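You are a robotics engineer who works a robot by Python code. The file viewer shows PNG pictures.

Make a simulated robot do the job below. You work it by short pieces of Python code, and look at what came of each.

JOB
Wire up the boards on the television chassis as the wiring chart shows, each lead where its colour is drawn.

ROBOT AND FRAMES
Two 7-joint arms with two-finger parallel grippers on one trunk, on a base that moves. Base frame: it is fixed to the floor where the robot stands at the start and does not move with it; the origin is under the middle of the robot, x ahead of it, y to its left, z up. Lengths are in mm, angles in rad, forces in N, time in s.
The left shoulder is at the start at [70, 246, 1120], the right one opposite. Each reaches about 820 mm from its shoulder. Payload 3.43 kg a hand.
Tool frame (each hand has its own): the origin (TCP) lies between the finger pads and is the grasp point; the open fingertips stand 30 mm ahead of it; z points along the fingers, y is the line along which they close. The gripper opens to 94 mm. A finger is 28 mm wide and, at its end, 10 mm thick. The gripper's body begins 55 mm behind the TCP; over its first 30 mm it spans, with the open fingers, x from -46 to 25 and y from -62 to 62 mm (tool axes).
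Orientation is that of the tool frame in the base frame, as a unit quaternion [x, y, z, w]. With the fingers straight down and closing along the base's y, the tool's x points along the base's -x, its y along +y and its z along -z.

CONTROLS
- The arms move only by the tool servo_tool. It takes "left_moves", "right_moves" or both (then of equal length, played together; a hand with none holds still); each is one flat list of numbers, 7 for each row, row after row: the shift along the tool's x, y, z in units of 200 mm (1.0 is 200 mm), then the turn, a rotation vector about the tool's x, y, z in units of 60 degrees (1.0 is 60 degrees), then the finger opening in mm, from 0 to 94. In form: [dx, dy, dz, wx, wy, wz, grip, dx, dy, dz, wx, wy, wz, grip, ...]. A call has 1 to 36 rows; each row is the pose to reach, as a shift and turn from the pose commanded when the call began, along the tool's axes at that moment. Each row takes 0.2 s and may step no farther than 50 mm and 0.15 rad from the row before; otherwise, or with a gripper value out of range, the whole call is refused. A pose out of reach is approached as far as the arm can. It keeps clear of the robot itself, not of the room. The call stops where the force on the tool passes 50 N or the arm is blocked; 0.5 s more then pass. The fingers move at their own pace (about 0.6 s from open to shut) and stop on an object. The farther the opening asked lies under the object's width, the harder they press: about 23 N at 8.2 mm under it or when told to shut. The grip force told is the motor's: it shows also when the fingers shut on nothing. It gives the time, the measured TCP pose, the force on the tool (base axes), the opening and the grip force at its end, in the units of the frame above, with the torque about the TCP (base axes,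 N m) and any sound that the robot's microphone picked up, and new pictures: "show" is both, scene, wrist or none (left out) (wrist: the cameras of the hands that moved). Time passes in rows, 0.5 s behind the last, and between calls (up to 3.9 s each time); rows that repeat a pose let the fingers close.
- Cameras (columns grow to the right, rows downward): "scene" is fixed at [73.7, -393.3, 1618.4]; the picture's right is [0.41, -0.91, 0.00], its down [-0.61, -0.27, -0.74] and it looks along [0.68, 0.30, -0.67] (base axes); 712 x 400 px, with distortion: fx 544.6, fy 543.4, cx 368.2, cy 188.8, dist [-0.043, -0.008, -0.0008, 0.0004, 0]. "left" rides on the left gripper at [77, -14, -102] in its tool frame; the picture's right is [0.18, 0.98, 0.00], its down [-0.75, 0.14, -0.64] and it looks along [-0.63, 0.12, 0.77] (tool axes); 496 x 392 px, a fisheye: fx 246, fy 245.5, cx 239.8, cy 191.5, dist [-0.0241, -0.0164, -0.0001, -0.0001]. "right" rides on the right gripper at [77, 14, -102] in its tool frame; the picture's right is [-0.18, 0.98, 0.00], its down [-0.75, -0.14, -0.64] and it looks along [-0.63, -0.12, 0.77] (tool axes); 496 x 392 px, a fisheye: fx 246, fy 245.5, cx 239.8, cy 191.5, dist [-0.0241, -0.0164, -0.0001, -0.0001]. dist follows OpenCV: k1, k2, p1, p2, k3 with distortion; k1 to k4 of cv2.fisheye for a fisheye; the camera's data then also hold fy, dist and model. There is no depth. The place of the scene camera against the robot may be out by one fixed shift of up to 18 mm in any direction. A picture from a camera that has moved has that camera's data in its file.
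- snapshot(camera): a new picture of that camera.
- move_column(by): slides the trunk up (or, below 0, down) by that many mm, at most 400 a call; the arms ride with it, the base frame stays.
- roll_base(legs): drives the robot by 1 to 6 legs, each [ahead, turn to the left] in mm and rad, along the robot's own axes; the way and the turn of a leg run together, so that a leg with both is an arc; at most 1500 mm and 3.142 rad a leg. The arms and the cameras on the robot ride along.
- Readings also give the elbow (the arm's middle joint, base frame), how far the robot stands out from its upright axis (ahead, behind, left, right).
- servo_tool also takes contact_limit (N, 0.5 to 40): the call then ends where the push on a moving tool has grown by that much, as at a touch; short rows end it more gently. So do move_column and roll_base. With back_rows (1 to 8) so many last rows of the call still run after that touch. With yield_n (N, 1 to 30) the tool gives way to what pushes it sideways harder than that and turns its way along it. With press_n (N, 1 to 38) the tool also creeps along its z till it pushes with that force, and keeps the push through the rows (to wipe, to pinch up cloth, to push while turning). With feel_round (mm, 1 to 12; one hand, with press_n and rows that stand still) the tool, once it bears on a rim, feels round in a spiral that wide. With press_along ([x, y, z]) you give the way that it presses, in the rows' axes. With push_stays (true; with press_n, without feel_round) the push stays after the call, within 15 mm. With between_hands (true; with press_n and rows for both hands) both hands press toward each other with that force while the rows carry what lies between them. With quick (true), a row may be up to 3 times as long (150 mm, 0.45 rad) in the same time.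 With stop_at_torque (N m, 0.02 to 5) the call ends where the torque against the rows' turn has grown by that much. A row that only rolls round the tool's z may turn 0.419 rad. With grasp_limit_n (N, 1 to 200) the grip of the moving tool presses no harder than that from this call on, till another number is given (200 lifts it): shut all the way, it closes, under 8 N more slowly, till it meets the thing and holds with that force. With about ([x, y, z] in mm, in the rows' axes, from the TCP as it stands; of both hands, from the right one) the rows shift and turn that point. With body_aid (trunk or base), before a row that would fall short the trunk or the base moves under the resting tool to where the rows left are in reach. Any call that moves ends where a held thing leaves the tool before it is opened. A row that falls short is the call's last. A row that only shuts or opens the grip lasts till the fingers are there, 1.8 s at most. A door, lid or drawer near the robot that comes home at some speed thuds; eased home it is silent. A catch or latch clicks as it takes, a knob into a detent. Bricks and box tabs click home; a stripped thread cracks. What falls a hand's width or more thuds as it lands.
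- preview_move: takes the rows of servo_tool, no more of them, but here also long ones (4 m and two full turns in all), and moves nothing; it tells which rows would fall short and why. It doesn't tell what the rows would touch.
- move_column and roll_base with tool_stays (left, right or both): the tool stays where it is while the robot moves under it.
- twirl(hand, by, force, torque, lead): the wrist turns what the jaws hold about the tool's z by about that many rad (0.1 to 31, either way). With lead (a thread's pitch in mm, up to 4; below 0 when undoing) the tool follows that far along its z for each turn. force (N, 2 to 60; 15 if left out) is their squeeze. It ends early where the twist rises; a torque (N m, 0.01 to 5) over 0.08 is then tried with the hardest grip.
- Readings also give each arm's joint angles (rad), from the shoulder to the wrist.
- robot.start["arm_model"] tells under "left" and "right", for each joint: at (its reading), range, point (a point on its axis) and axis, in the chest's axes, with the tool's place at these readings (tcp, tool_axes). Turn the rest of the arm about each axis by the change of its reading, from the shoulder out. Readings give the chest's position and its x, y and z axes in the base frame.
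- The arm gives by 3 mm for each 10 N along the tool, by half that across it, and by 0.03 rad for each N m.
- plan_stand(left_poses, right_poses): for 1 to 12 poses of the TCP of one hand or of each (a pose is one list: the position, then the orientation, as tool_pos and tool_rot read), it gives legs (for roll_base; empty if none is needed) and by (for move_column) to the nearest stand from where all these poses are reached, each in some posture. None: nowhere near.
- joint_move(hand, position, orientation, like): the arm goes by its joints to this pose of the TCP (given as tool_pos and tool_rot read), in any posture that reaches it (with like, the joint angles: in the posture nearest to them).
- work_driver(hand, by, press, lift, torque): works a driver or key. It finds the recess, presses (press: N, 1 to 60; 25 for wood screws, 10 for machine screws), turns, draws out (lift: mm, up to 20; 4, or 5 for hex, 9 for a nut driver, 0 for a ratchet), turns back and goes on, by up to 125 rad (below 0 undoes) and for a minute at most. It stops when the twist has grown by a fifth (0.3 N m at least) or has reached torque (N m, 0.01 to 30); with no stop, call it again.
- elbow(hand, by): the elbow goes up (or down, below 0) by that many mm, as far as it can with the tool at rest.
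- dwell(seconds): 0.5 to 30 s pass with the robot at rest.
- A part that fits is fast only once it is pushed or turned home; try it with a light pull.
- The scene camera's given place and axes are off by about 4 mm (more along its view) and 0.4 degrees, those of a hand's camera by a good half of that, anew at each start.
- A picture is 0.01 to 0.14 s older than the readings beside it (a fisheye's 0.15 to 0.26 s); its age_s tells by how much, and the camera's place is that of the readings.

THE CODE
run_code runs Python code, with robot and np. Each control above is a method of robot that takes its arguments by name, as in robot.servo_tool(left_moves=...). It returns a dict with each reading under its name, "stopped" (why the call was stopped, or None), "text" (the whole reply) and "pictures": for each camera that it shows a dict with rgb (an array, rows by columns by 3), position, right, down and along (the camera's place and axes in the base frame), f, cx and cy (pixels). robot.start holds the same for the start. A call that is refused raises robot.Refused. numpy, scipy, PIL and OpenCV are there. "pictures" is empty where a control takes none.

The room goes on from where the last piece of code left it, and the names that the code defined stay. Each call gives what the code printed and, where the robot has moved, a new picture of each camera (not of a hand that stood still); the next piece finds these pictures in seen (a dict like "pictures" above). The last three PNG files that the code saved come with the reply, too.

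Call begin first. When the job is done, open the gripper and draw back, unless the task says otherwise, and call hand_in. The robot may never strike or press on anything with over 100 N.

Request:
begin()

```text
The code runs in /workdir/runs/start0.
time: 0.0
left_tool_pos: [493.2, 115.3, 1101.6]
left_tool_rot: [-0.001, 1.0, 0.0, -0.002]
left_wrist_force: [0.0, -0.2, -0.8]
left_wrist_torque: [-0.01, -0.01, 0.0]
left_width: 93.9
left_grasp_force: 0.1
left_joint angles: [2.698, 0.197, 0.564, 1.618, 0.023, -1.491, 1.026]
left_elbow: [213.8, 287.0, 1365.9]
right_tool_pos: [254.0, -147.7, 1116.9]
right_tool_rot: [0.0, 1.0, -0.001, -0.001]
right_wrist_force: [-0.4, 0.2, -0.1]
right_wrist_torque: [-0.01, 0.01, 0.03]
right_width: 94.1
right_grasp_force: 0.0
right_joint angles: [2.416, 0.997, 1.524, 2.416, 1.686, 2.044, -2.381]
right_elbow: [191.1, -472.9, 1250.5]
trunk travel left (down, up): [-700.0, 140.0]
robot x, y, heading: [-0.0, 0.3, -0.004]
stands out: [553.0, 272.0, 358.0, 537.0]
chest position: [-0.1, 1.3, 1120.4]
chest axes: [[1.0, 0.0, -0.0001], [0.0, 1.0, 0.0001], [0.0001, -0.0001, 1.0]]
at 0 s; pictures: scene, right, left
```

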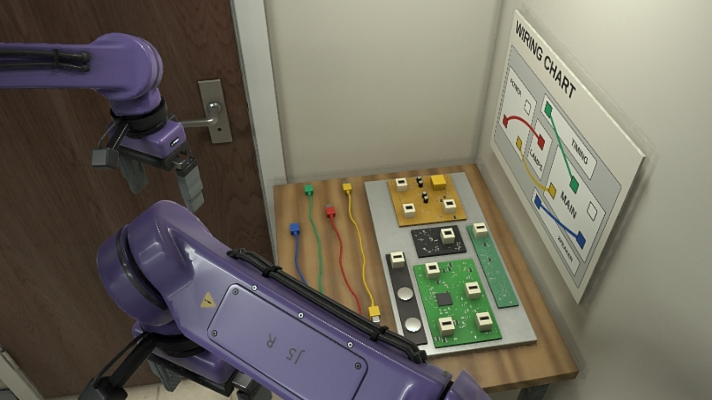

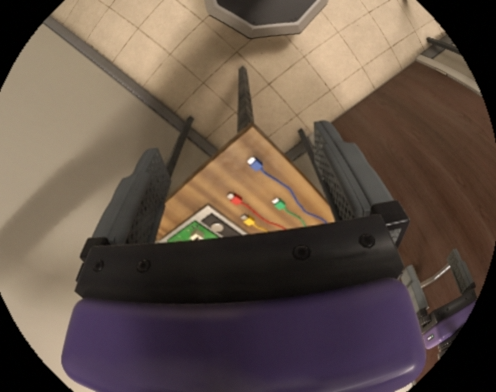

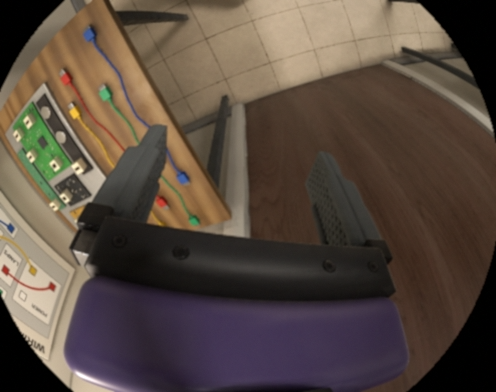

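```python
import numpy as np, cv2
from PIL import Image
from scipy.spatial.transform import Rotation as R
print(robot.start.keys())
for k,v in robot.start['pictures'].items():
    print(k,{a:b for a,b in v.items() if a!='rgb'})
print(robot.start['arm_model'])
def crop(img,box,s,name):
    im=Image.fromarray(np.asarray(img)).crop(box); im=im.resize((int(im.width*s),int(im.height*s)),Image.LANCZOS); im.save(name)
sc=robot.start['pictures']['scene']['rgb']
crop(sc,(470,0,670,310),4,'a.png')
crop(sc,(260,150,600,400),4,'b.png')
```

```text
dict_keys(['stopped', 'text', 'time', 'left_tool_pos', 'left_tool_rot', 'left_wrist_force', 'left_wrist_torque', 'left_width', 'left_grasp_force', 'left_joint angles', 'left_elbow', 'right_tool_pos', 'right_tool_rot', 'right_wrist_force', 'right_wrist_torque', 'right_width', 'right_grasp_force', 'right_joint angles', 'right_elbow', 'trunk travel left (down, up)', 'robot x, y, heading', 'stands out', 'chest position', 'chest axes', 'pictures', 'arm_model'])
scene {'position': array([  73.7, -393.3, 1618.4]), 'right': array([ 0.4062, -0.9138,  0.    ]), 'down': array([-0.6126, -0.2723, -0.742 ]), 'along': array([ 0.678 ,  0.3014, -0.6704]), 'f': 544.6, 'cx': 368.2, 'cy': 188.8, 'fy': 543.4, 'dist': array([-0.043 , -0.008 , -0.0008,  0.0004,  0.    ]), 'model': 'radial', 'age_s': 0.04}
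right {'position': array([ 177.7, -133.5, 1219.1]), 'right': array([1.837e-01, 9.830e-01, 8.000e-04]), 'down': array([ 0.7542, -0.1414,  0.6412]), 'along': array([ 0.6304, -0.1172, -0.7673]), 'f': 246.0, 'cx': 239.8, 'cy': 191.5, 'fy': 245.5, 'dist': array([-0.0241, -0.0164, -0.0001, -0.0001]), 'model': 'fisheye', 'age_s': 0.198}
left {'position': array([ 415.7,  100.7, 1202.2]), 'right': array([-0.1836,  0.983 ,  0.0011]), 'down': array([0.7534, 0.1401, 0.6425]), 'along': array([ 0.6314,  0.1188, -0.7663]), 'f': 246.0, 'cx': 239.8, 'cy': 191.5, 'fy': 245.5, 'dist': array([-0.0241, -0.0164, -0.0001, -0.0001]), 'model': 'fisheye', 'age_s': 0.228}
{'left': {'at': [2.69793, 0.19775, 0.56287, 1.61757, 0.02269, -1.49138, 1.02625], 'range': [[-1.15192, 2.96706], [-0.40143, 2.56563], [-2.56563, 2.56563], [0.03491, 2.51327], [-2.86234, 2.86234], [-2.86234, 2.86234], [-3.00197, 3.00197]], 'point': [[69.9, 177.1, 0.1], [69.9, 246.4, 0.1], [106.4, 263.4, 77.0], [215.7, 287.7, 248.5], [313.7, 235.9, 241.3], [492.9, 114.9, 170.9], [493.0, 114.9, 115.9]], 'axis': [[0.0, -1.0, 0.0001], [-0.9032, 0.0, 0.4291], [-0.4208, -0.1965, -0.8856], [0.4107, 0.8292, -0.3791], [-0.7883, 0.5319, 0.3093], [-0.7408, -0.4484, 0.5001], [-0.0003, 0.0002, 1.0]], 'slides': [False, False, False, False, False, False, False], 'tcp': [493.0, 114.9, -19.1], 'tool_axes': [[-1.0, 0.0, -0.0003], [0.0, 1.0, -0.0003], [0.0003, -0.0002, -1.0]]}, 'right': {'at': [2.41501, 0.99676, 1.5235, 2.41501, 1.68651, 2.04413, -2.3808], 'range': [[-1.15192, 2.96706], [-0.40143, 2.56563], [-2.56563, 2.56563], [0.03491, 2.51327], [-2.86234, 2.86234], [-2.86234, 2.86234], [-3.00197, 3.00197]], 'point': [[69.9, -177.0, 0.1], [69.9, -246.2, 0.1], [101.2, -319.1, 35.4], [191.9, -473.2, 135.3], [225.4, -372.0, 166.4], [253.6, -147.3, 187.4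], [253.6, -147.3, 132.4]], 'axis': [[0.0, -1.0, 0.0001], [0.7475, 0.0, -0.6642], [0.3607, -0.8397, 0.406], [-0.7203, 0.0257, 0.6932], [0.124, 0.988, 0.0922], [-0.597, 0.6278, -0.4994], [-0.0005, 0.0007, -1.0]], 'slides': [False, False, False, False, False, False, False], 'tcp': [253.5, -147.2, -2.6], 'tool_axes': [[-1.0, 0.0004, 0.0005], [0.0004, 1.0, 0.0007], [-0.0005, 0.0007, -1.0]]}}
at 0 s; pictures: a.png, b.png
```

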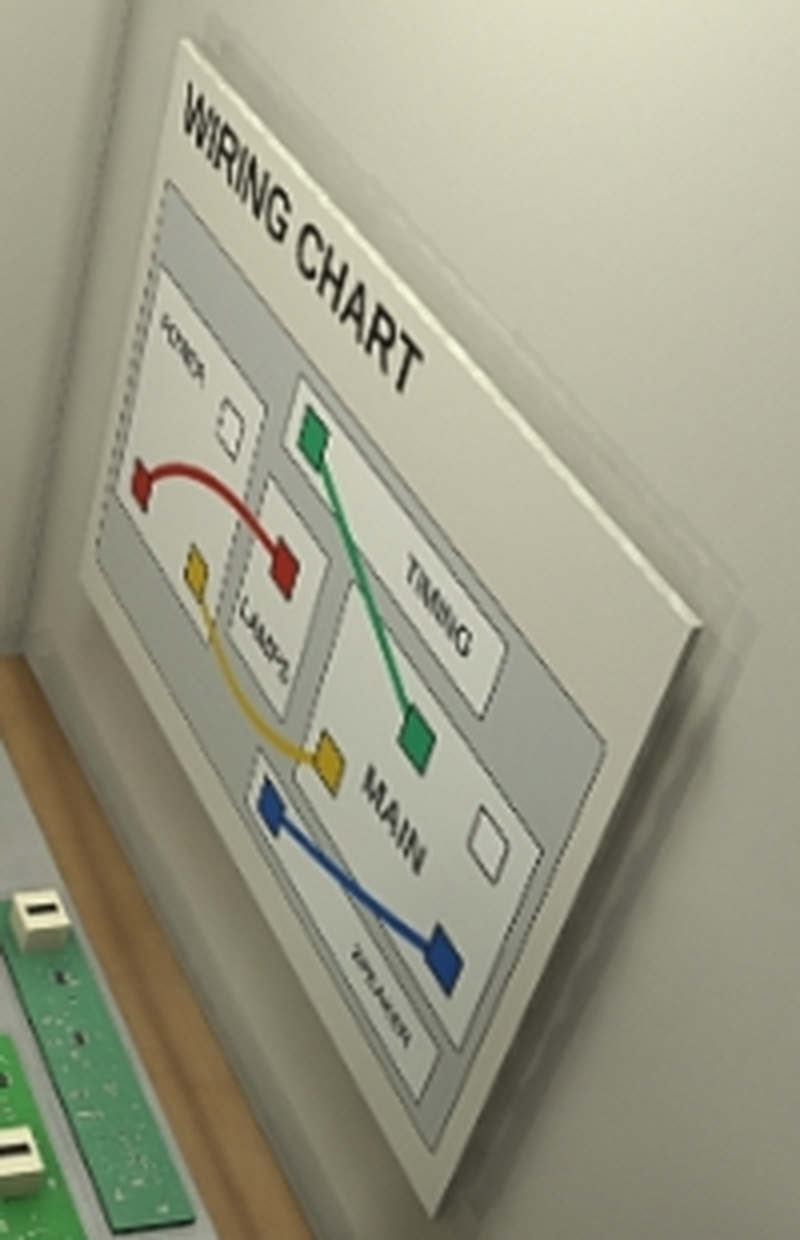

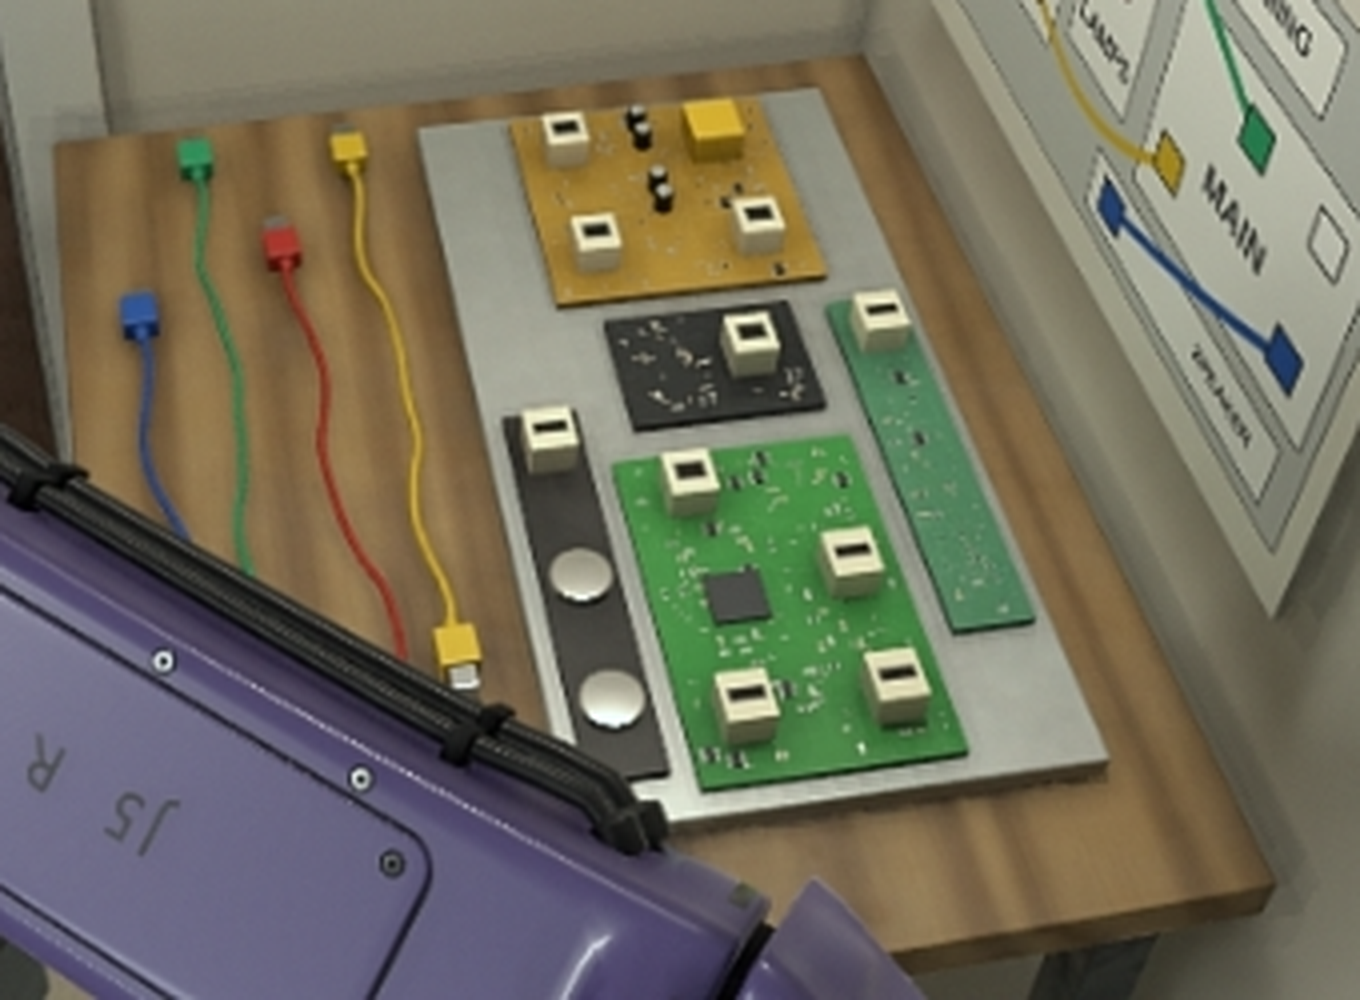

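```python
def Kmat(p): return np.array([[p['f'],0,p['cx']],[0,p['fy'],p['cy']],[0,0,1.]])
def Rcam(p): return np.array([p['right'],p['down'],p['along']],float).T
def ray(p,u,v):
    if p['model']=='fisheye':
        x=(u-p['cx'])/p['f']; y=(v-p['cy'])/p['fy']; td=np.hypot(x,y); th=td; k=p['dist']
        for i in range(20):
            f=th*(1+k[0]*th**2+k[1]*th**4+k[2]*th**6+k[3]*th**8)-td
            df=1+3*k[0]*th**2+5*k[1]*th**4+7*k[2]*th**6+9*k[3]*th**8
            th-=f/df
        d=np.array([np.sin(th)*x/max(td,1e-9),np.sin(th)*y/max(td,1e-9),np.cos(th)])
    else:
        q=cv2.undistortPoints(np.array([[[u,v]]],float),Kmat(p),np.array(p['dist'],float))[0,0]
        d=np.array([q[0],q[1],1.]); d/=np.linalg.norm(d)
    return np.array(p['position'],float),Rcam(p)@d
def proj(p,P):
    P=np.asarray(P,float); sh=P.shape[:-1]
    c=(P.reshape(-1,3)-p['position'])@Rcam(p)
    k=p['dist']
    if p['model']=='fisheye':
        r=np.hypot(c[:,0],c[:,1]); th=np.arctan2(r,c[:,2])
        td=th*(1+k[0]*th**2+k[1]*th**4+k[2]*th**6+k[3]*th**8)
        x=c[:,0]/np.maximum(r,1e-9)*td; y=c[:,1]/np.maximum(r,1e-9)*td
    else:
        x0=c[:,0]/c[:,2]; y0=c[:,1]/c[:,2]; r2=x0*x0+y0*y0
        s=1+k[0]*r2+k[1]*r2**2+k[4]*r2**3
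        x=x0*s+2*k[2]*x0*y0+k[3]*(r2+2*x0*x0); y=y0*s+k[2]*(r2+2*y0*y0)+2*k[3]*x0*y0
    return np.stack([x*p['f']+p['cx'],y*p['fy']+p['cy']],-1).reshape(sh+(2,))
def onz(p,u,v,z):
    o,d=ray(p,u,v); return o+d*(z-o[2])/d[2]
def tri(obs):
    A=np.zeros((3,3)); b=np.zeros(3); rs=[]
    for p,u,v in obs:
        o,d=ray(p,u,v); M=np.eye(3)-np.outer(d,d); A+=M; b+=M@o; rs.append((o,M))
    X=np.linalg.solve(A,b)
    return X,[round(float(np.linalg.norm(M@(X-o))),1) for o,M in rs]
np.set_printoptions(precision=2,suppress=True,linewidth=150)
P0=robot.start['pictures']
crop(P0['left']['rgb'],(0,0,260,300),4,'a.png')
crop(P0['right']['rgb'],(140,100,360,260),5,'b.png')
S,L,Rr=P0['scene'],P0['left'],P0['right']
print('blue far',tri([(S,295,229),(L,183,179)]))
print('green far',tri([(S,309,189),(L,194,220)]))
print('red far',tri([(S,330.5,212),(L,162,202)]))
print('yellow near',tri([(S,374.5,312),(L,74,112),(Rr,249,222)]))
print('blue near',tri([(L,90,34),(Rr,255,163)]))
print('corner',tri([(S,274,186),(L,230,218)]))
```

```text
blue far (array([704.06,  45.59, 833.22]), [3.7, 3.7])
green far (array([812.36,  73.66, 838.03]), [1.1, 1.1])
red far (array([773.74,   2.24, 834.16]), [2.5, 2.5])
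yellow near (array([ 584.63, -182.41,  834.24]), [4.2, 3.1, 6.0])
blue near (array([ 441.3 , -151.4 ,  815.97]), [1.6, 1.6])
corner (array([794.24, 150.24, 834.15]), [1.5, 1.5])
at 0 s; pictures: a.png, b.png
```

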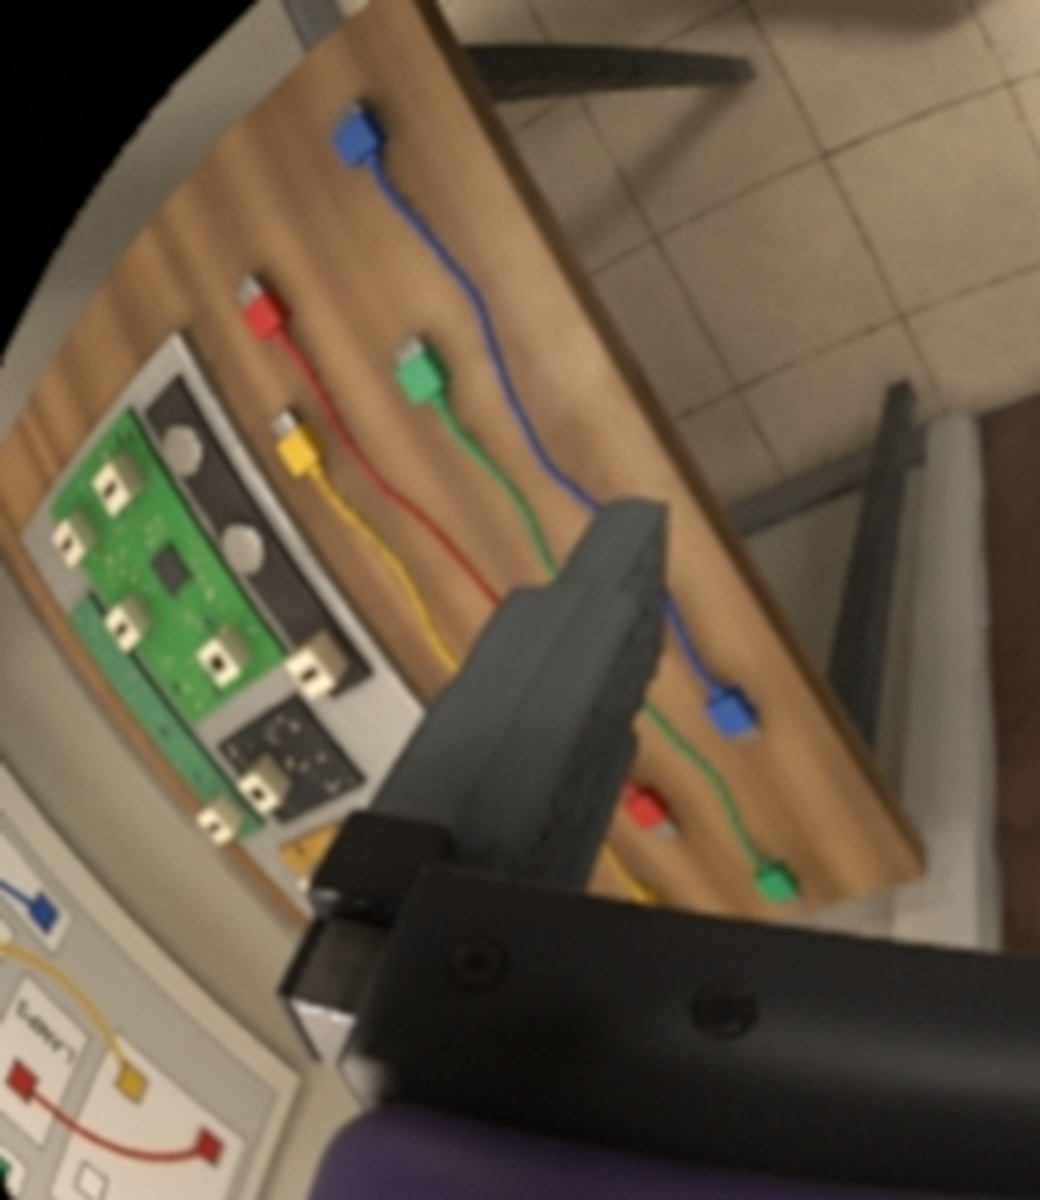

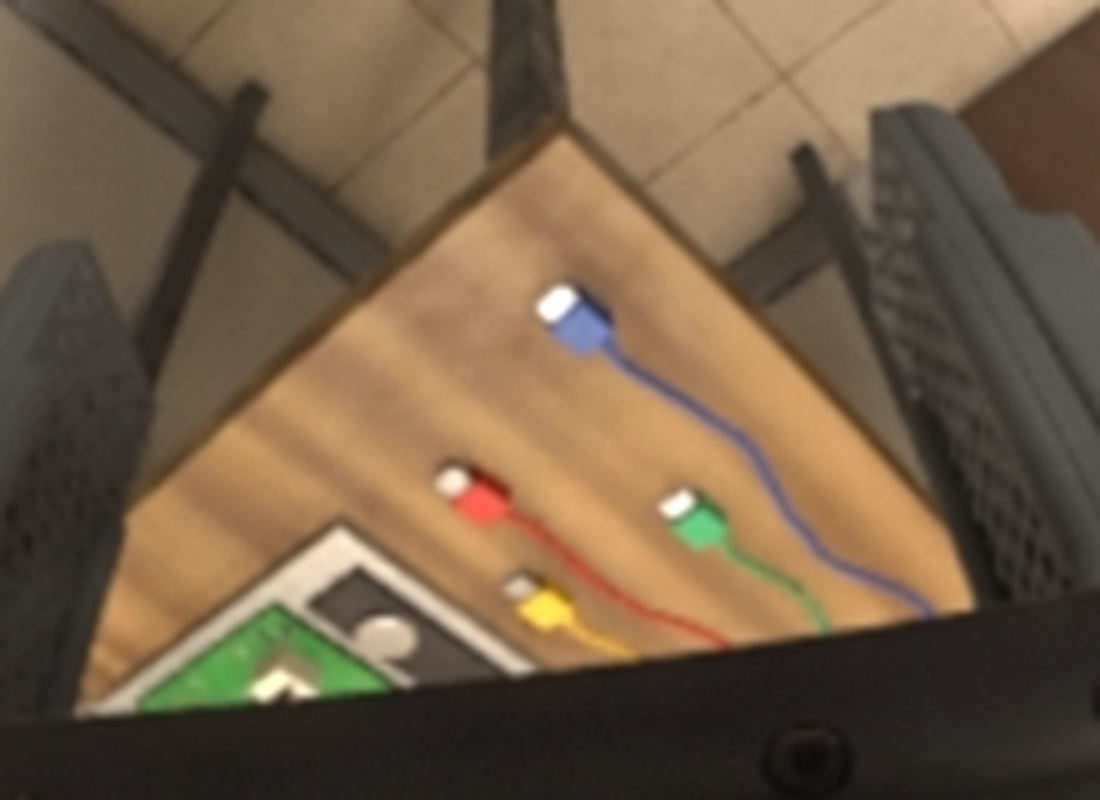

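```python
def ortho(p,o,ex,ey,w,h,s):
    # o: top-left world pt; ex: image right; ey: image down; w,h in mm ; s px/mm
    xs=(np.arange(int(w*s))+.5)/s; ys=(np.arange(int(h*s))+.5)/s
    X,Y=np.meshgrid(xs,ys)
    P=np.asarray(o,float)+X[...,None]*np.asarray(ex,float)+Y[...,None]*np.asarray(ey,float)
    uv=proj(p,P).astype(np.float32)
    return cv2.remap(np.asarray(p['rgb']),uv[...,0],uv[...,1],cv2.INTER_CUBIC)
im=ortho(S,[1150,300,825],[0,-1,0],[-1,0,0],900,900,1.2)
for i in range(0,901,100):
    cv2.line(im,(int(i*1.2),0),(int(i*1.2),1079),(255,255,255),1); cv2.line(im,(0,int(i*1.2)),(1079,int(i*1.2)),(255,255,255),1)
    cv2.putText(im,str(300-i),(int(i*1.2)+2,14),0,.5,(255,0,0),1); cv2.putText(im,str(1150-i),(2,int(i*1.2)-2),0,.5,(255,0,0),1)
Image.fromarray(im).save('a.png')
for n,(u,v) in dict(tl=(274,186),tr=(476,164),br=(578,371),ch1=(365,182),ch2=(465,172),ch3=(537,340)).items(): print(n,onz(S,u,v,825))
print(tri([(L,230,218),(S,274,186)]), onz(Rr,253,125,820))
src=np.float32([[516,10],[644,156],[578,303],[490,143]]); dst=np.float32([[0,0],[900,0],[900,640],[0,640]])
Image.fromarray(cv2.warpPerspective(np.asarray(sc),cv2.getPerspectiveTransform(src,dst),(900,640),flags=cv2.INTER_CUBIC)).save('b.png')
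```

```text
tl [800.67 155.52 825.  ]
tr [1054.07 -227.9   825.  ]
br [ 614.1  -520.09  825.  ]
ch1 [893.7  -21.06 825.  ]
ch2 [1016.33 -212.9   825.  ]
ch3 [ 645.27 -447.91  825.  ]
(array([794.24, 150.24, 834.15]), [1.5, 1.5]) [ 359.33 -143.45  820.  ]
at 0 s; pictures: a.png, b.png
```

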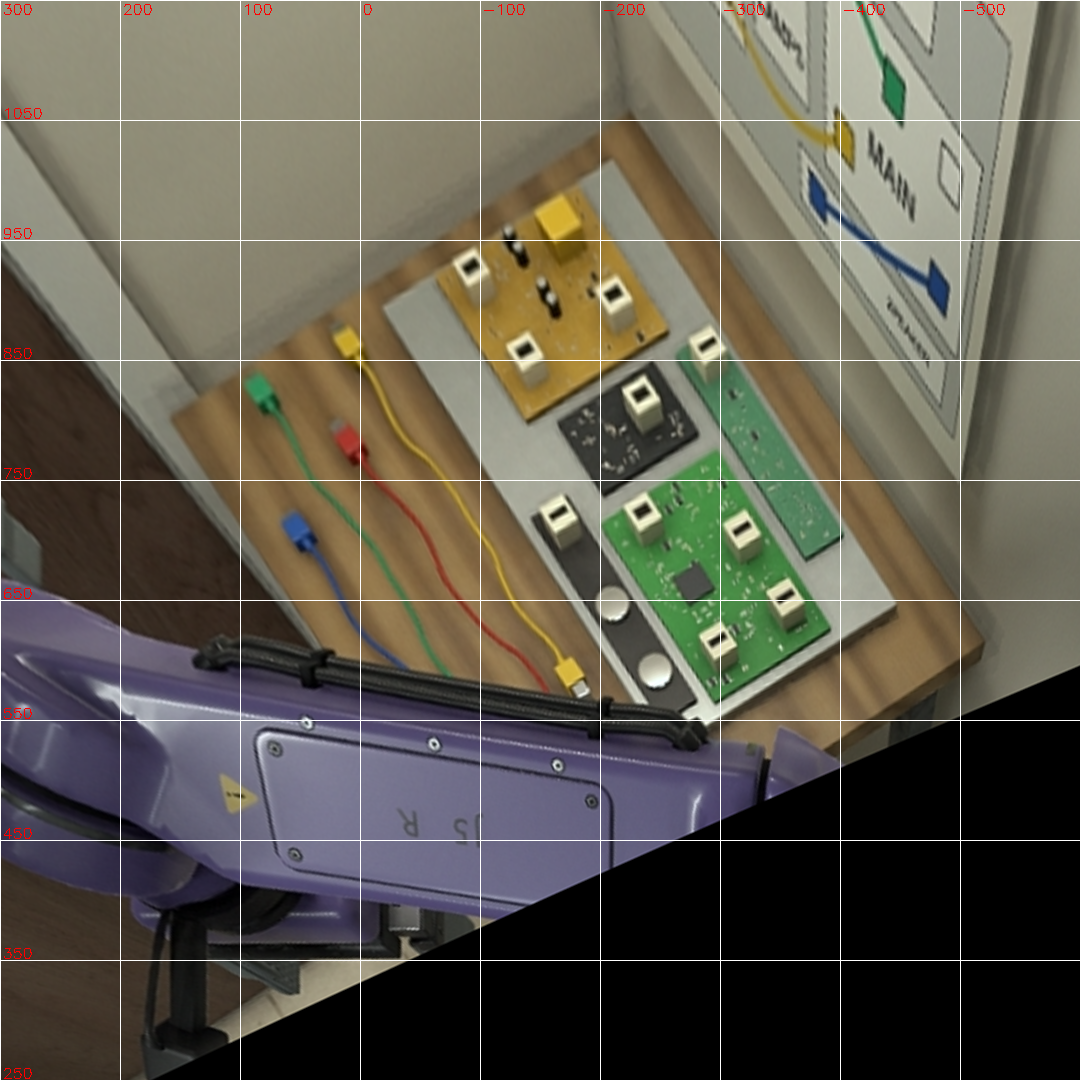

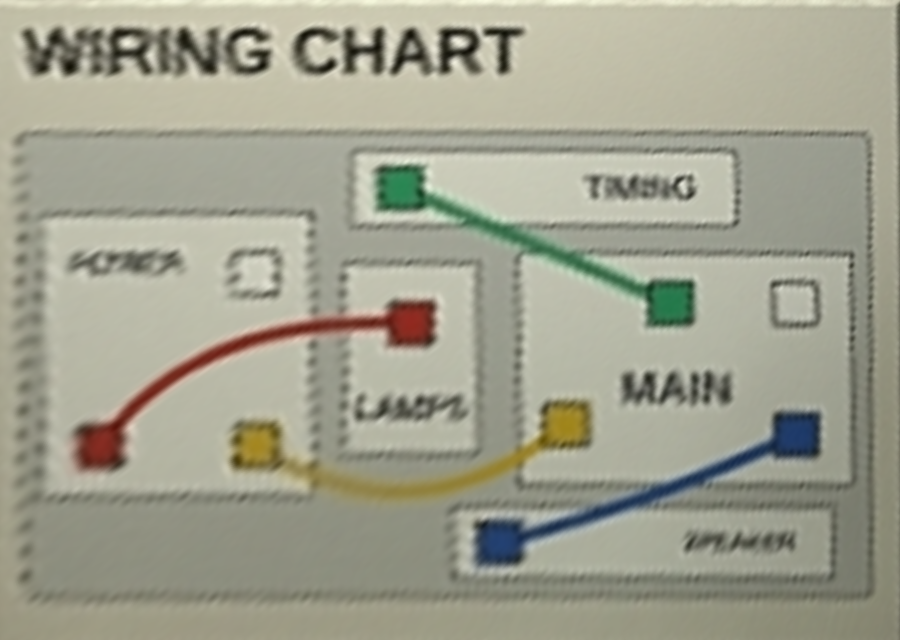

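```python
ang=np.radians(33.5)
EU=np.array([-np.cos(ang),-np.sin(ang),0]); EV=np.array([np.sin(ang),-np.cos(ang),0]); EZ=np.array([0,0,1.])
O=np.array([800.,155.,0]); TM=np.array([EU,EV,EZ]).T
print(np.linalg.det(TM))
def T2B(p): return O+np.asarray(p,float)@TM.T
def B2T(p): return (np.asarray(p,float)-O)@TM
socks=dict(redL=(401.3,181.5),yelL=(409,207.7),spareP=(449.7,203),redR=(447.7,233),grnL=(480.3,227.7),bluL=(397.5,257.3),yelR=(432.5,268),grnR=(473.3,287.7),bluR=(446.5,323.5),spareM=(484.3,318.5))
for k,(u,v) in socks.items(): print(k,B2T(onz(S,u,v,860)))
for k,(u,v) in dict(bl=(295,228),gl=(309,188),rl=(330.5,211),yl=(347,186.5),yr=(374.5,311)).items(): print(k,B2T(onz(S,u,v,835)))
for k,(u,v) in dict(br=(90,34),gr=(105,93),rr=(66,78),yr=(74,112)).items(): print(k,B2T(onz(L,u,v,830)))
print('robot',B2T([0,0,0]),'scene',B2T(S['position']))
def onplane(p,u,v,axis,val):
    o,d=ray(p,u,v); o=B2T(o); d=d@TM; return o+d*(val-o[axis])/d[axis]
print('handle plate',onplane(S,213,110,0,-20),'lever',onplane(S,185,124,0,35))
print('floor wall L',[B2T(onz(L,u,v,0)) for u,v in [(248,104),(300,86),(380,66)]])
print('floor wall R',[B2T(onz(Rr,u,v,0)) for u,v in [(50,25),(130,95),(330,115),(415,62)]])
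print('base',[onz(Rr,u,v,z) for z in (100,250) for u,v in [(208,10),(250,37),(300,32),(326,5)]])
print('chart',[onplane(S,u,v,1,470) for u,v in src])
print('leg',B2T(onz(Rr,243,67,0)),B2T(onz(L,187,17,0)),B2T(onz(L,225,97,0)),B2T(onz(Rr,191,118,0)))
AM=robot.start['arm_model']
def fk(hand,q,chest,axes):
    m=AM[hand]; Rm=np.eye(3); t=np.zeros(3); pts=[]; axs=[]
    for i in range(7):
        p=np.array(m['point'][i]); a=np.array(m['axis'][i]); a=a/np.linalg.norm(a)
        pts.append(Rm@p+t); axs.append(Rm@a)
        Ri=R.from_rotvec(a*(q[i]-m['at'][i])).as_matrix()
        t=t+Rm@(p-Ri@p); Rm=Rm@Ri
    C=np.array(axes).T
    tcp=Rm@np.array(m['tcp'])+t; Rt=Rm@np.array(m['tool_axes']).T
    return C@tcp+chest,C@Rt,np.array(pts)@C.T+chest,np.array(axs)@C.T
st=robot.start
print(fk('left',st['left_joint angles'],np.array(st['chest position']),st['chest axes']))
```

```text
1.0
redL [ 69.37 268.   860.  ]
yelL [149.78 266.5  860.  ]
spareP [150.11 350.65 860.  ]
redR [229.97 324.04 860.  ]
grnL [226.94 389.93 860.  ]
bluL [273.62 217.12 860.  ]
yelR [308.76 273.8  860.  ]
grnR [363.51 332.55 860.  ]
bluR [426.45 267.04 860.  ]
spareM [427.67 331.17 860.  ]
bl [144.08  37.01 835.  ]
gl [ 29.61  74.81 835.  ]
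rl [107.61 112.29 835.  ]
yl [ 38.33 156.09 835.  ]
yr [365.21 158.52 835.  ]
br [463.97  47.62 830.  ]
gr [354.16  80.12 830.  ]
rr [428.83 137.23 830.  ]
yr [363.17 164.25 830.  ]
robot [ 752.66 -312.3     0.  ] scene [ 908.28   56.35 1618.4 ]
handle plate [ -20.    -95.62 1022.06] lever [  35.   -142.62 1032.71]
floor wall L [array([-58.  , -40.88,   0.  ]), array([ -58.14, -323.81,   -0.  ]), array([ -65.38, -802.22,    0.  ])]
floor wall R [array([1618.67,  518.11,    0.  ]), array([847.43, 557.43,   0.  ]), array([  -5.01, -133.02,    0.  ]), array([ -57.18, -796.73,    0.  ])]
base [array([  84.72, -252.41,  100.  ]), array([ 250.25, -101.47,  100.  ]), array([251.5 , 121.02, 100.  ]), array([119.33, 261.91, 100.  ]), array([  97.18, -236.47,  250.  ]), array([ 240.53, -105.76,  250.  ]), array([241.6,  86.9, 250. ]), array([127.16, 208.91, 250.  ])]
chart [array([  35.68,  470.  , 1209.31]), array([ 460.52,  470.  , 1210.96]), array([456.42, 470.  , 908.72]), array([ 29.61, 470.  , 906.78])]
leg [502.69  44.12   0.  ] [486.45  38.81   0.  ] [23.33 50.94  0.  ] [498.06 434.86   0.  ]
(array([ 492.61,  115.55, 1101.23]), array([[-1.,  0.,  0.],
       [ 0.,  1., -0.],
       [-0., -0., -1.]]), array([[  69.8 ,  178.4 , 1120.51],
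       [  69.8 ,  247.7 , 1120.52],
       [ 106.31,  264.63, 1197.43],
       [ 215.61,  288.73, 1368.96],
       [ 313.53,  236.79, 1361.72],
       [ 492.54,  115.56, 1291.23],
       [ 492.63,  115.55, 1236.23]]), array([[ 0.  , -1.  ,  0.  ],
       [-0.9 , -0.  ,  0.43],
       [-0.42, -0.2 , -0.89],
       [ 0.41,  0.83, -0.38],
       [-0.79,  0.53,  0.31],
       [-0.74, -0.45,  0.5 ],
       [-0.  ,  0.  ,  1.  ]]))
at 0 s; pictures: none, as the robot has not moved
```

```python
ST=dict(robot.start); GR={'left':94,'right':94}
def upd(r):
    for k,v in r.items():
        if k not in('pictures',): ST[k]=v
    return r
def pose(h): return np.array(ST[h+'_tool_pos'],float),R.from_quat(ST[h+'_tool_rot'])
def tpose(h):
    p,r=pose(h); return B2T(p),TM.T@r.as_matrix()
def status(h):
    p,M=tpose(h)
    print(h,'T',p,'z',M[:,2],'x',M[:,0],'w',ST[h+'_width'],'gf',ST[h+'_grasp_force'],'F',np.array(ST[h+'_wrist_force'])@TM,'elb',B2T(ST[h+'_elbow']).round(),'q',np.array(ST[h+'_joint angles']),'stop',ST.get('stopped'))
def rows_to(p0,r0,wps,grip,step=40,astep=0.12):
    rows=[]; pa,ra=p0,r0
    for pb,rb in wps:
        dv=(ra.inv()*rb).as_rotvec()
        n=max(1,int(np.ceil(np.linalg.norm(pb-pa)/step)),int(np.ceil(np.linalg.norm(dv)/astep)))
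        for i in range(1,n+1):
            p=pa+(pb-pa)*i/n; r=ra*R.from_rotvec(dv*i/n)
            rows.append(list(r0.inv().apply(p-p0)/200)+list((r0.inv()*r).as_rotvec()/(np.pi/3))+[grip])
        pa,ra=pb,rb
    return rows
def flat(rows): return [float(x) for r in rows for x in r]
def go(h,pT=None,MT=None,grip=None,step=40,astep=0.12,hold=0,preview=False,**kw):
    p0,r0=pose(h)
    p1=p0 if pT is None else T2B(pT); r1=r0 if MT is None else R.from_matrix(TM@MT)
    if grip is None: grip=GR[h]
    rows=rows_to(p0,r0,[(p1,r1)],grip,step,astep); rows+= [rows[-1]]*hold
    if preview: return robot.preview_move(**{h+'_moves':flat(rows)})
    GR[h]=grip
    return upd(robot.servo_tool(**{h+'_moves':flat(rows)},**kw))
def ori(yaw,tilt,up=True):
    a=np.radians(yaw); t=np.radians(tilt)
    z=np.array([np.sin(t)*np.cos(a),np.sin(t)*np.sin(a),-np.cos(t)]); x=np.array([np.cos(t)*np.cos(a),np.cos(t)*np.sin(a),np.sin(t)])
    if not up: x=-x
    return np.array([x,np.cross(z,x),z]).T
r=upd(robot.move_column(by=80)); print(r['text'])
p,_=pose('left')
r=go('left',B2T([370,100,p[2]])); status('left'); status('right'); print(r['text'])
```

```text
time: 1.6
left_tool_pos: [494.4, 114.8, 1180.5]
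left_tool_rot: [-0.001, 1.0, 0.0, -0.002]
left_wrist_force: [-0.1, 0.4, -0.6]
left_wrist_torque: [-0.01, 0.01, 0.04]
left_width: 93.9
left_grasp_force: 0.0
left_joint angles: [2.697, 0.199, 0.562, 1.618, 0.021, -1.491, 1.026]
left_elbow: [214.5, 288.3, 1446.7]
right_tool_pos: [254.7, -146.7, 1196.7]
right_tool_rot: [0.0, 1.0, 0.0, -0.002]
right_wrist_force: [-0.7, 0.0, 0.0]
right_wrist_torque: [0.0, 0.01, 0.0]
right_width: 94.1
right_grasp_force: 0.0
right_joint angles: [2.417, 0.998, 1.518, 2.416, 1.686, 2.042, -2.381]
right_elbow: [190.3, -472.2, 1334.3]
trunk travel left (down, up): [-780.0, 60.0]
robot x, y, heading: [-0.0, 0.3, -0.004]
stands out: [553.0, 272.0, 358.0, 538.0]
chest position: [-0.7, -0.0, 1201.2]
chest axes: [[1.0, 0.0, -0.0004], [0.0, 1.0, 0.0001], [0.0004, -0.0001, 1.0]]
left T [ 389.24 -193.35 1180.7 ] z [ 0. -0. -1.] x [ 0.83 -0.55  0.  ] w 93.9 gf 0.0 F [-0.33 -0.14  0.5 ] elb [ 428. -517. 1459.] q [ 2.89  0.43  0.75  2.07 -0.1  -1.46  1.33] stop None
right T [ 621.63  -49.53 1197.2 ] z [ 0. -0. -1.] x [ 0.83 -0.55  0.  ] w 94.1 gf 0.0 F [-0.03  0.14 -0.2 ] elb [ 855.  186. 1334.] q [ 2.42  1.    1.52  2.41  1.69  2.04 -2.38] stop None
time: 3.1
left_tool_pos: [368.7, 101.4, 1180.7]
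left_tool_rot: [-0.001, 1.0, 0.0, -0.001]
left_wrist_force: [0.2, 0.3, 0.5]
left_wrist_torque: [0.01, 0.03, 0.01]
left_width: 93.9
left_grasp_force: 0.0
left_joint angles: [2.89, 0.433, 0.754, 2.066, -0.098, -1.459, 1.333]
left_elbow: [157.6, 349.5, 1458.8]
right_tool_pos: [254.3, -146.8, 1197.2]
right_tool_rot: [0.0, 1.0, 0.0, -0.002]
right_wrist_force: [0.1, -0.1, -0.2]
right_wrist_torque: [0.0, 0.02, -0.01]
right_width: 94.1
right_grasp_force: 0.0
right_joint angles: [2.419, 0.997, 1.52, 2.414, 1.688, 2.042, -2.382]
right_elbow: [190.3, -472.2, 1334.3]
left joints allow a turn about the tool's z of: [5.76, -1.745]
trunk travel left (down, up): [-780.0, 60.0]
robot x, y, heading: [-0.0, 0.3, -0.004]
stands out: [424.0, 272.0, 423.0, 538.0]
chest position: [-0.9, -0.2, 1201.0]
chest axes: [[1.0, 0.0, -0.0002], [0.0, 1.0, 0.0003], [0.0002, -0.0003, 1.0]]
at 3 s; pictures: scene, right, left
```

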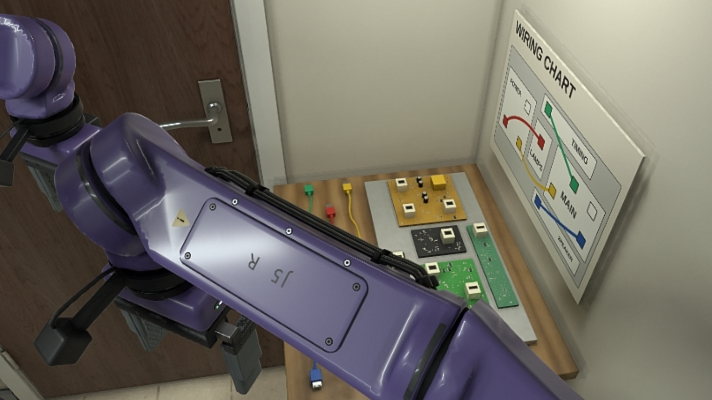

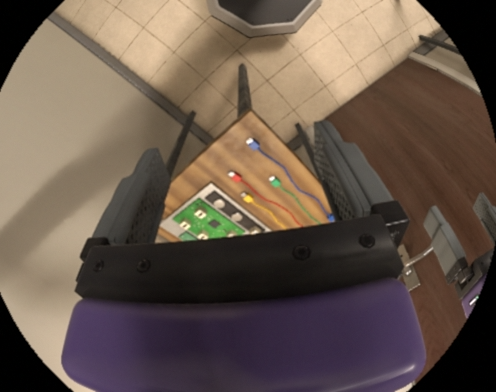

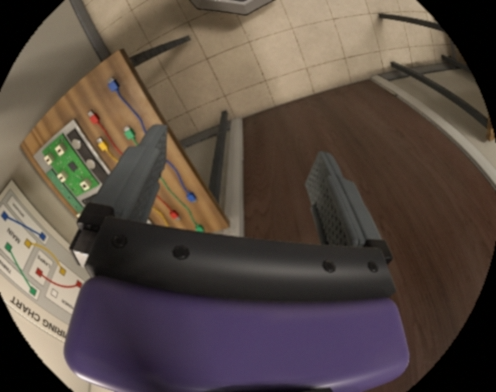

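```python
L1,R1=seen['left'],seen['right']
print([B2T(onz(L1,u,v,0)) for u,v in [(380,15),(392,64),(189,38),(224,113)]])
print(B2T(tri([(L1,122,49),(R1,250,109),(Rr,253,124)])[0]))
crop(L1['rgb'],(300,0,496,200),4,'a.png')
crop(seen['scene']['rgb'],(0,200,300,400),4,'b.png')
```

```text
[array([ 325.21, -989.1 ,    0.  ]), array([  15.01, -990.18,    0.  ]), array([493.63,  39.22,   0.  ]), array([25.79, 55.26,  0.  ])]
[528.09   9.31 800.35]
at 3 s; pictures: a.png, b.png
```

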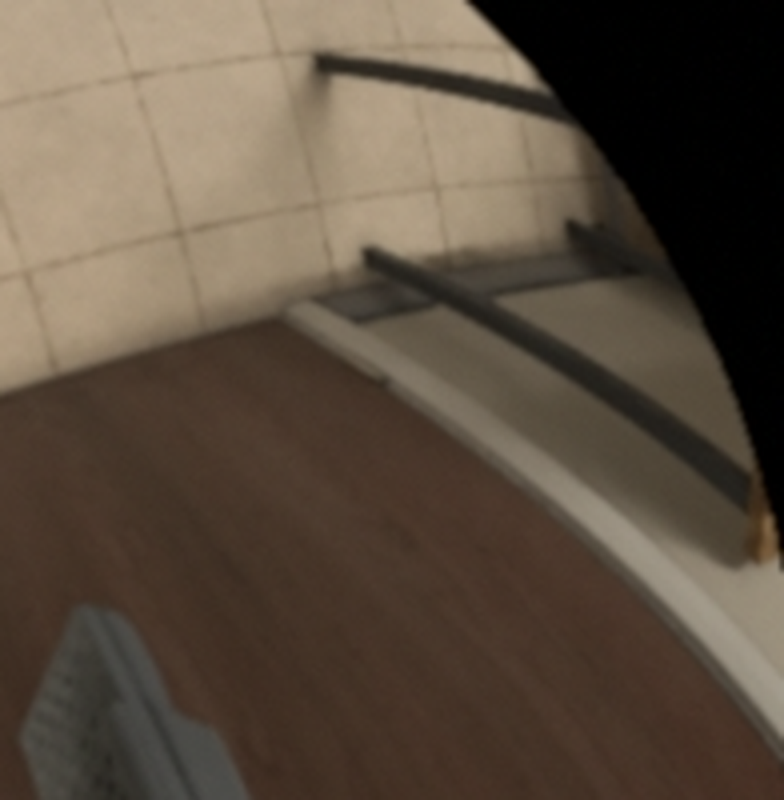

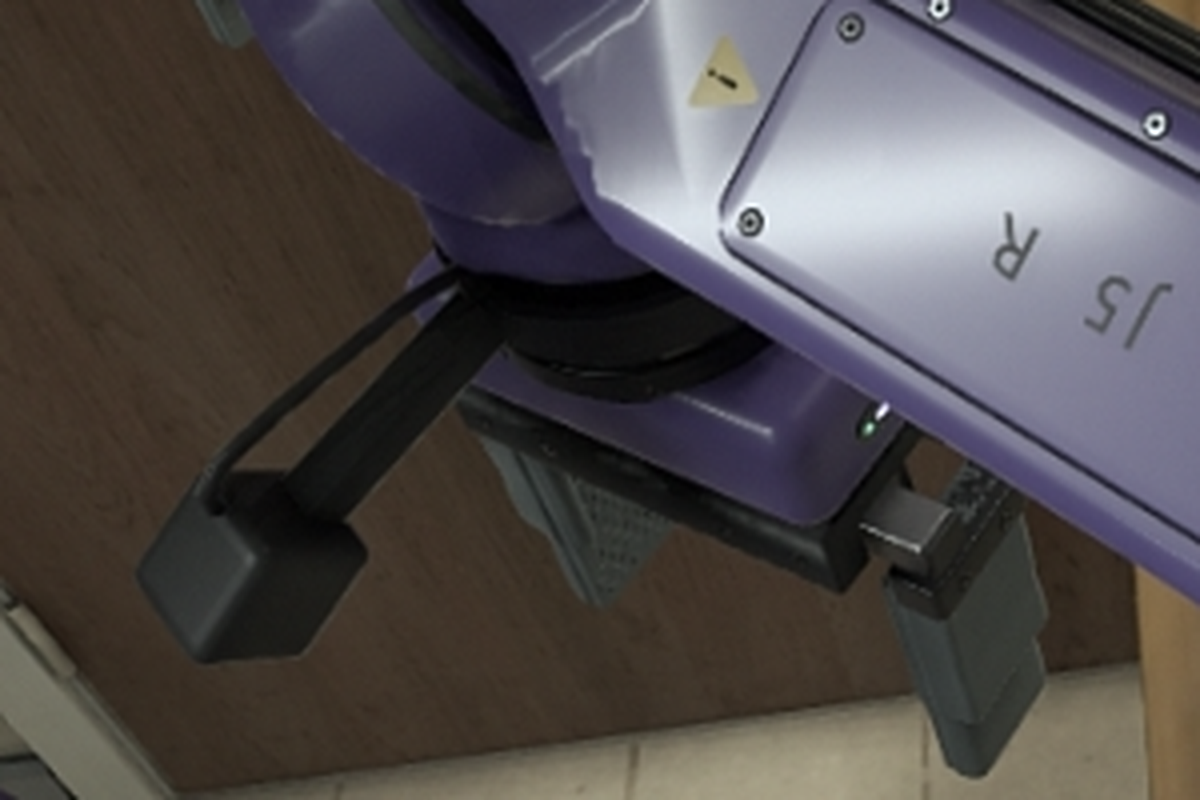

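```python
r=upd(robot.roll_base(legs=[[0,0.6],[235,0],[0,-1.76]])); print(r['text'])
x,y,hd=ST['robot x, y, heading']; print(B2T([x,y,0]),np.degrees(hd)+56.5); status('left'); status('right')
```

```text
time: 10.7
left_tool_pos: [445.8, -154.6, 1178.9]
left_tool_rot: [0.536, 0.844, 0.0, 0.0]
left_wrist_force: [0.0, -0.4, 0.2]
left_wrist_torque: [-0.01, 0.04, 0.02]
left_width: 93.9
left_grasp_force: 0.1
left_joint angles: [2.892, 0.433, 0.752, 2.066, -0.096, -1.459, 1.332]
left_elbow: [582.2, 139.9, 1460.1]
right_tool_pos: [170.2, -157.0, 1196.7]
right_tool_rot: [0.537, 0.844, 0.0, -0.001]
right_wrist_force: [-0.8, 0.9, 0.2]
right_wrist_torque: [-0.01, 0.02, 0.02]
right_width: 94.1
right_grasp_force: 0.1
right_joint angles: [2.419, 0.998, 1.518, 2.416, 1.688, 2.042, -2.382]
right_elbow: [-153.3, -240.2, 1334.2]
trunk travel left (down, up): [-780.0, 60.0]
robot x, y, heading: [198.6, 136.2, -1.128]
stands out: [424.0, 272.0, 424.0, 537.0]
chest position: [196.4, 135.0, 1199.5]
chest axes: [[0.4242, -0.9056, -0.0001], [0.9056, 0.4242, -0.0003], [0.0003, 0.0001, 1.0]]
[ 511.88 -316.26    0.  ] -8.129639290756856
left T [ 466.24   62.67 1178.9 ] z [ 0.  0. -1.] x [-0.14 -0.99  0.  ] w 93.9 gf 0.1 F [0.22 0.33 0.2 ] elb [ 190. -108. 1460.] q [ 2.89  0.43  0.75  2.07 -0.1  -1.46  1.33] stop None
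right T [ 697.39  -87.44 1196.7 ] z [ 0. -0. -1.] x [-0.15 -0.99  0.  ] w 94.1 gf 0.1 F [ 0.17 -1.19  0.2 ] elb [1013. -197. 1334.] q [ 2.42  1.    1.52  2.42  1.69  2.04 -2.38] stop None
at 11 s; pictures: scene, right, left
```

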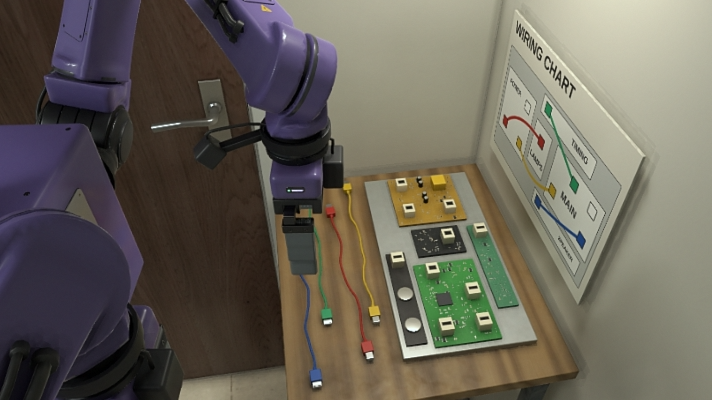

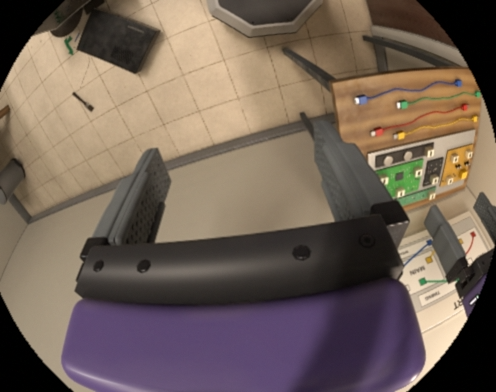

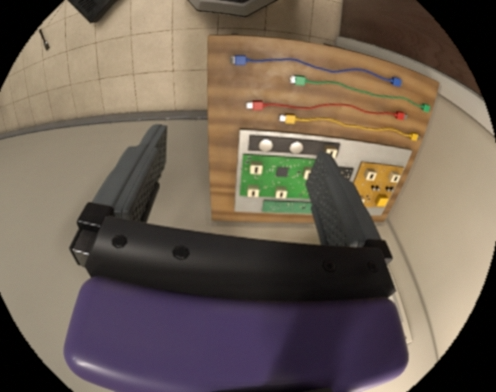

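```python
r=upd(robot.roll_base(legs=[[35,0]],contact_limit=10)); print(r['stopped'],B2T([*ST['robot x, y, heading'][:2],0]))
r=go('left',[400,200,1000],ori(90,0,False)); status('left')
VIEWS=[r['pictures']['left']] if r.get('pictures') else []
print(r['text'])
```

```text
None [ 520.81 -284.28    0.  ]
left T [ 399.01  198.44 1001.7 ] z [ 0.    0.01 -1.  ] x [-0.01 -1.   -0.01] w 93.9 gf 0.0 F [-0.22 -0.69  0.7 ] elb [ 180.   26. 1380.] q [ 2.44  0.53  0.52  1.99 -0.68 -1.07  1.28] stop None
time: 14.5
left_tool_pos: [576.8, -230.7, 1001.7]
left_tool_rot: [0.476, 0.879, -0.002, 0.002]
left_wrist_force: [-0.2, 0.7, 0.7]
left_wrist_torque: [0.0, 0.0, 0.0]
left_width: 93.9
left_grasp_force: 0.0
left_joint angles: [2.442, 0.529, 0.518, 1.99, -0.682, -1.072, 1.279]
left_elbow: [664.5, 33.9, 1380.0]
right_tool_pos: [184.0, -188.9, 1195.9]
right_tool_rot: [0.537, 0.844, -0.001, 0.0]
right_wrist_force: [-0.3, -1.1, 0.8]
right_wrist_torque: [-0.01, 0.01, 0.0]
right_width: 94.1
right_grasp_force: 0.0
right_joint angles: [2.419, 0.998, 1.52, 2.416, 1.688, 2.044, -2.382]
right_elbow: [-136.5, -270.7, 1335.8]
left joints allow a turn about the tool's z of: [4.712, -2.793]
trunk travel left (down, up): [-780.0, 60.0]
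robot x, y, heading: [208.6, 104.9, -1.134]
stands out: [515.0, 272.0, 455.0, 538.0]
chest position: [209.8, 104.3, 1199.3]
chest axes: [[0.4247, -0.9053, 0.0], [0.9053, 0.4247, 0.0001], [0.0, -0.0001, 1.0]]
at 15 s; pictures: scene, right, left
```

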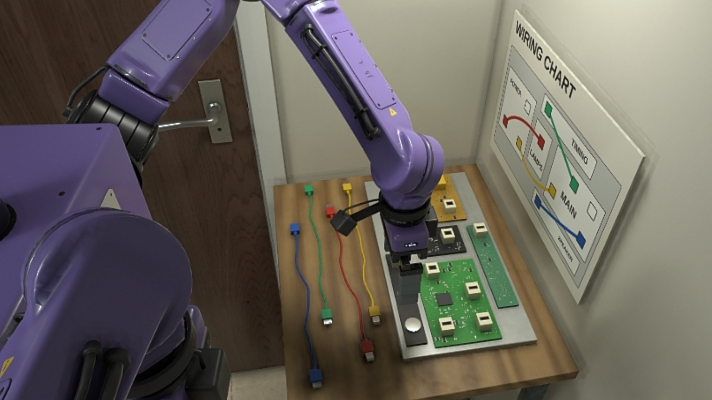

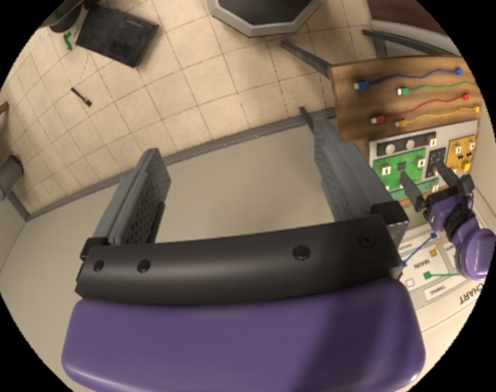

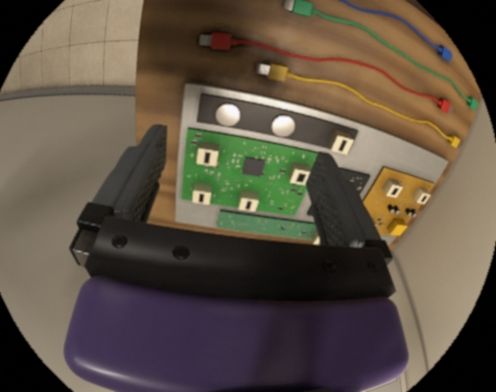

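```python
VIEWS=[seen['left']]
def snap(c='left'):
    r=robot.snapshot(camera=c)
    return r['pictures'][c] if 'pictures' in r else r
for p in ([400,310,920],[320,290,920],[220,340,920],[140,300,920]):
    go('left',p,ori(90,0,False),hold=1); status('left'); VIEWS.append(snap())
def mosaic(ims,cols,name):
    h=max(i.shape[0] for i in ims); w=max(i.shape[1] for i in ims); rows=(len(ims)+cols-1)//cols
    M=np.zeros((h*rows,w*cols,3),np.uint8)
    for k,i in enumerate(ims): M[(k//cols)*h:(k//cols)*h+i.shape[0],(k%cols)*w:(k%cols)*w+i.shape[1]]=i
    Image.fromarray(M).save(name)
def zoom(p,box,s): 
    im=Image.fromarray(np.asarray(p['rgb'])).crop(box); return np.asarray(im.resize((int(im.width*s),int(im.height*s)),Image.BICUBIC))
mosaic([zoom(v,(100,0,400,240),3) for v in VIEWS[1:]],2,'a.png')
```

```text
left T [400.89 306.92 917.2 ] z [ 0. -0. -1.] x [ 0. -1.  0.] w 93.9 gf 0.1 F [ 0.33  0.14 -0.1 ] elb [ 227.   89. 1294.] q [ 2.01  0.41  0.6   1.45 -0.65 -1.09  1.06] stop None
left T [320.7  291.76 920.4 ] z [-0. -0. -1.] x [ 0. -1.  0.] w 93.9 gf 0.2 F [ 0.08 -0.06  0.  ] elb [ 166.   65. 1309.] q [ 2.12  0.61  0.5   1.59 -0.74 -1.05  0.98] stop None
left T [219.06 339.48 922.9 ] z [ 0.  0. -1.] x [ 0. -1. -0.] w 93.9 gf 0.0 F [-0.25  0.17  1.  ] elb [ 138.   59. 1278.] q [ 2.03  0.73  0.52  1.32 -0.64 -1.19  0.69] stop None
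left T [140.83 302.64 918.7 ] z [ 0.  0. -1.] x [ 0. -1. -0.] w 93.9 gf 0.1 F [-0.61 -0.92  0.6 ] elb [  82.   18. 1276.] q [ 2.15  0.95  0.42  1.43 -0.76 -1.18  0.61] stop None
at 20 s; pictures: scene, left, a.png
```

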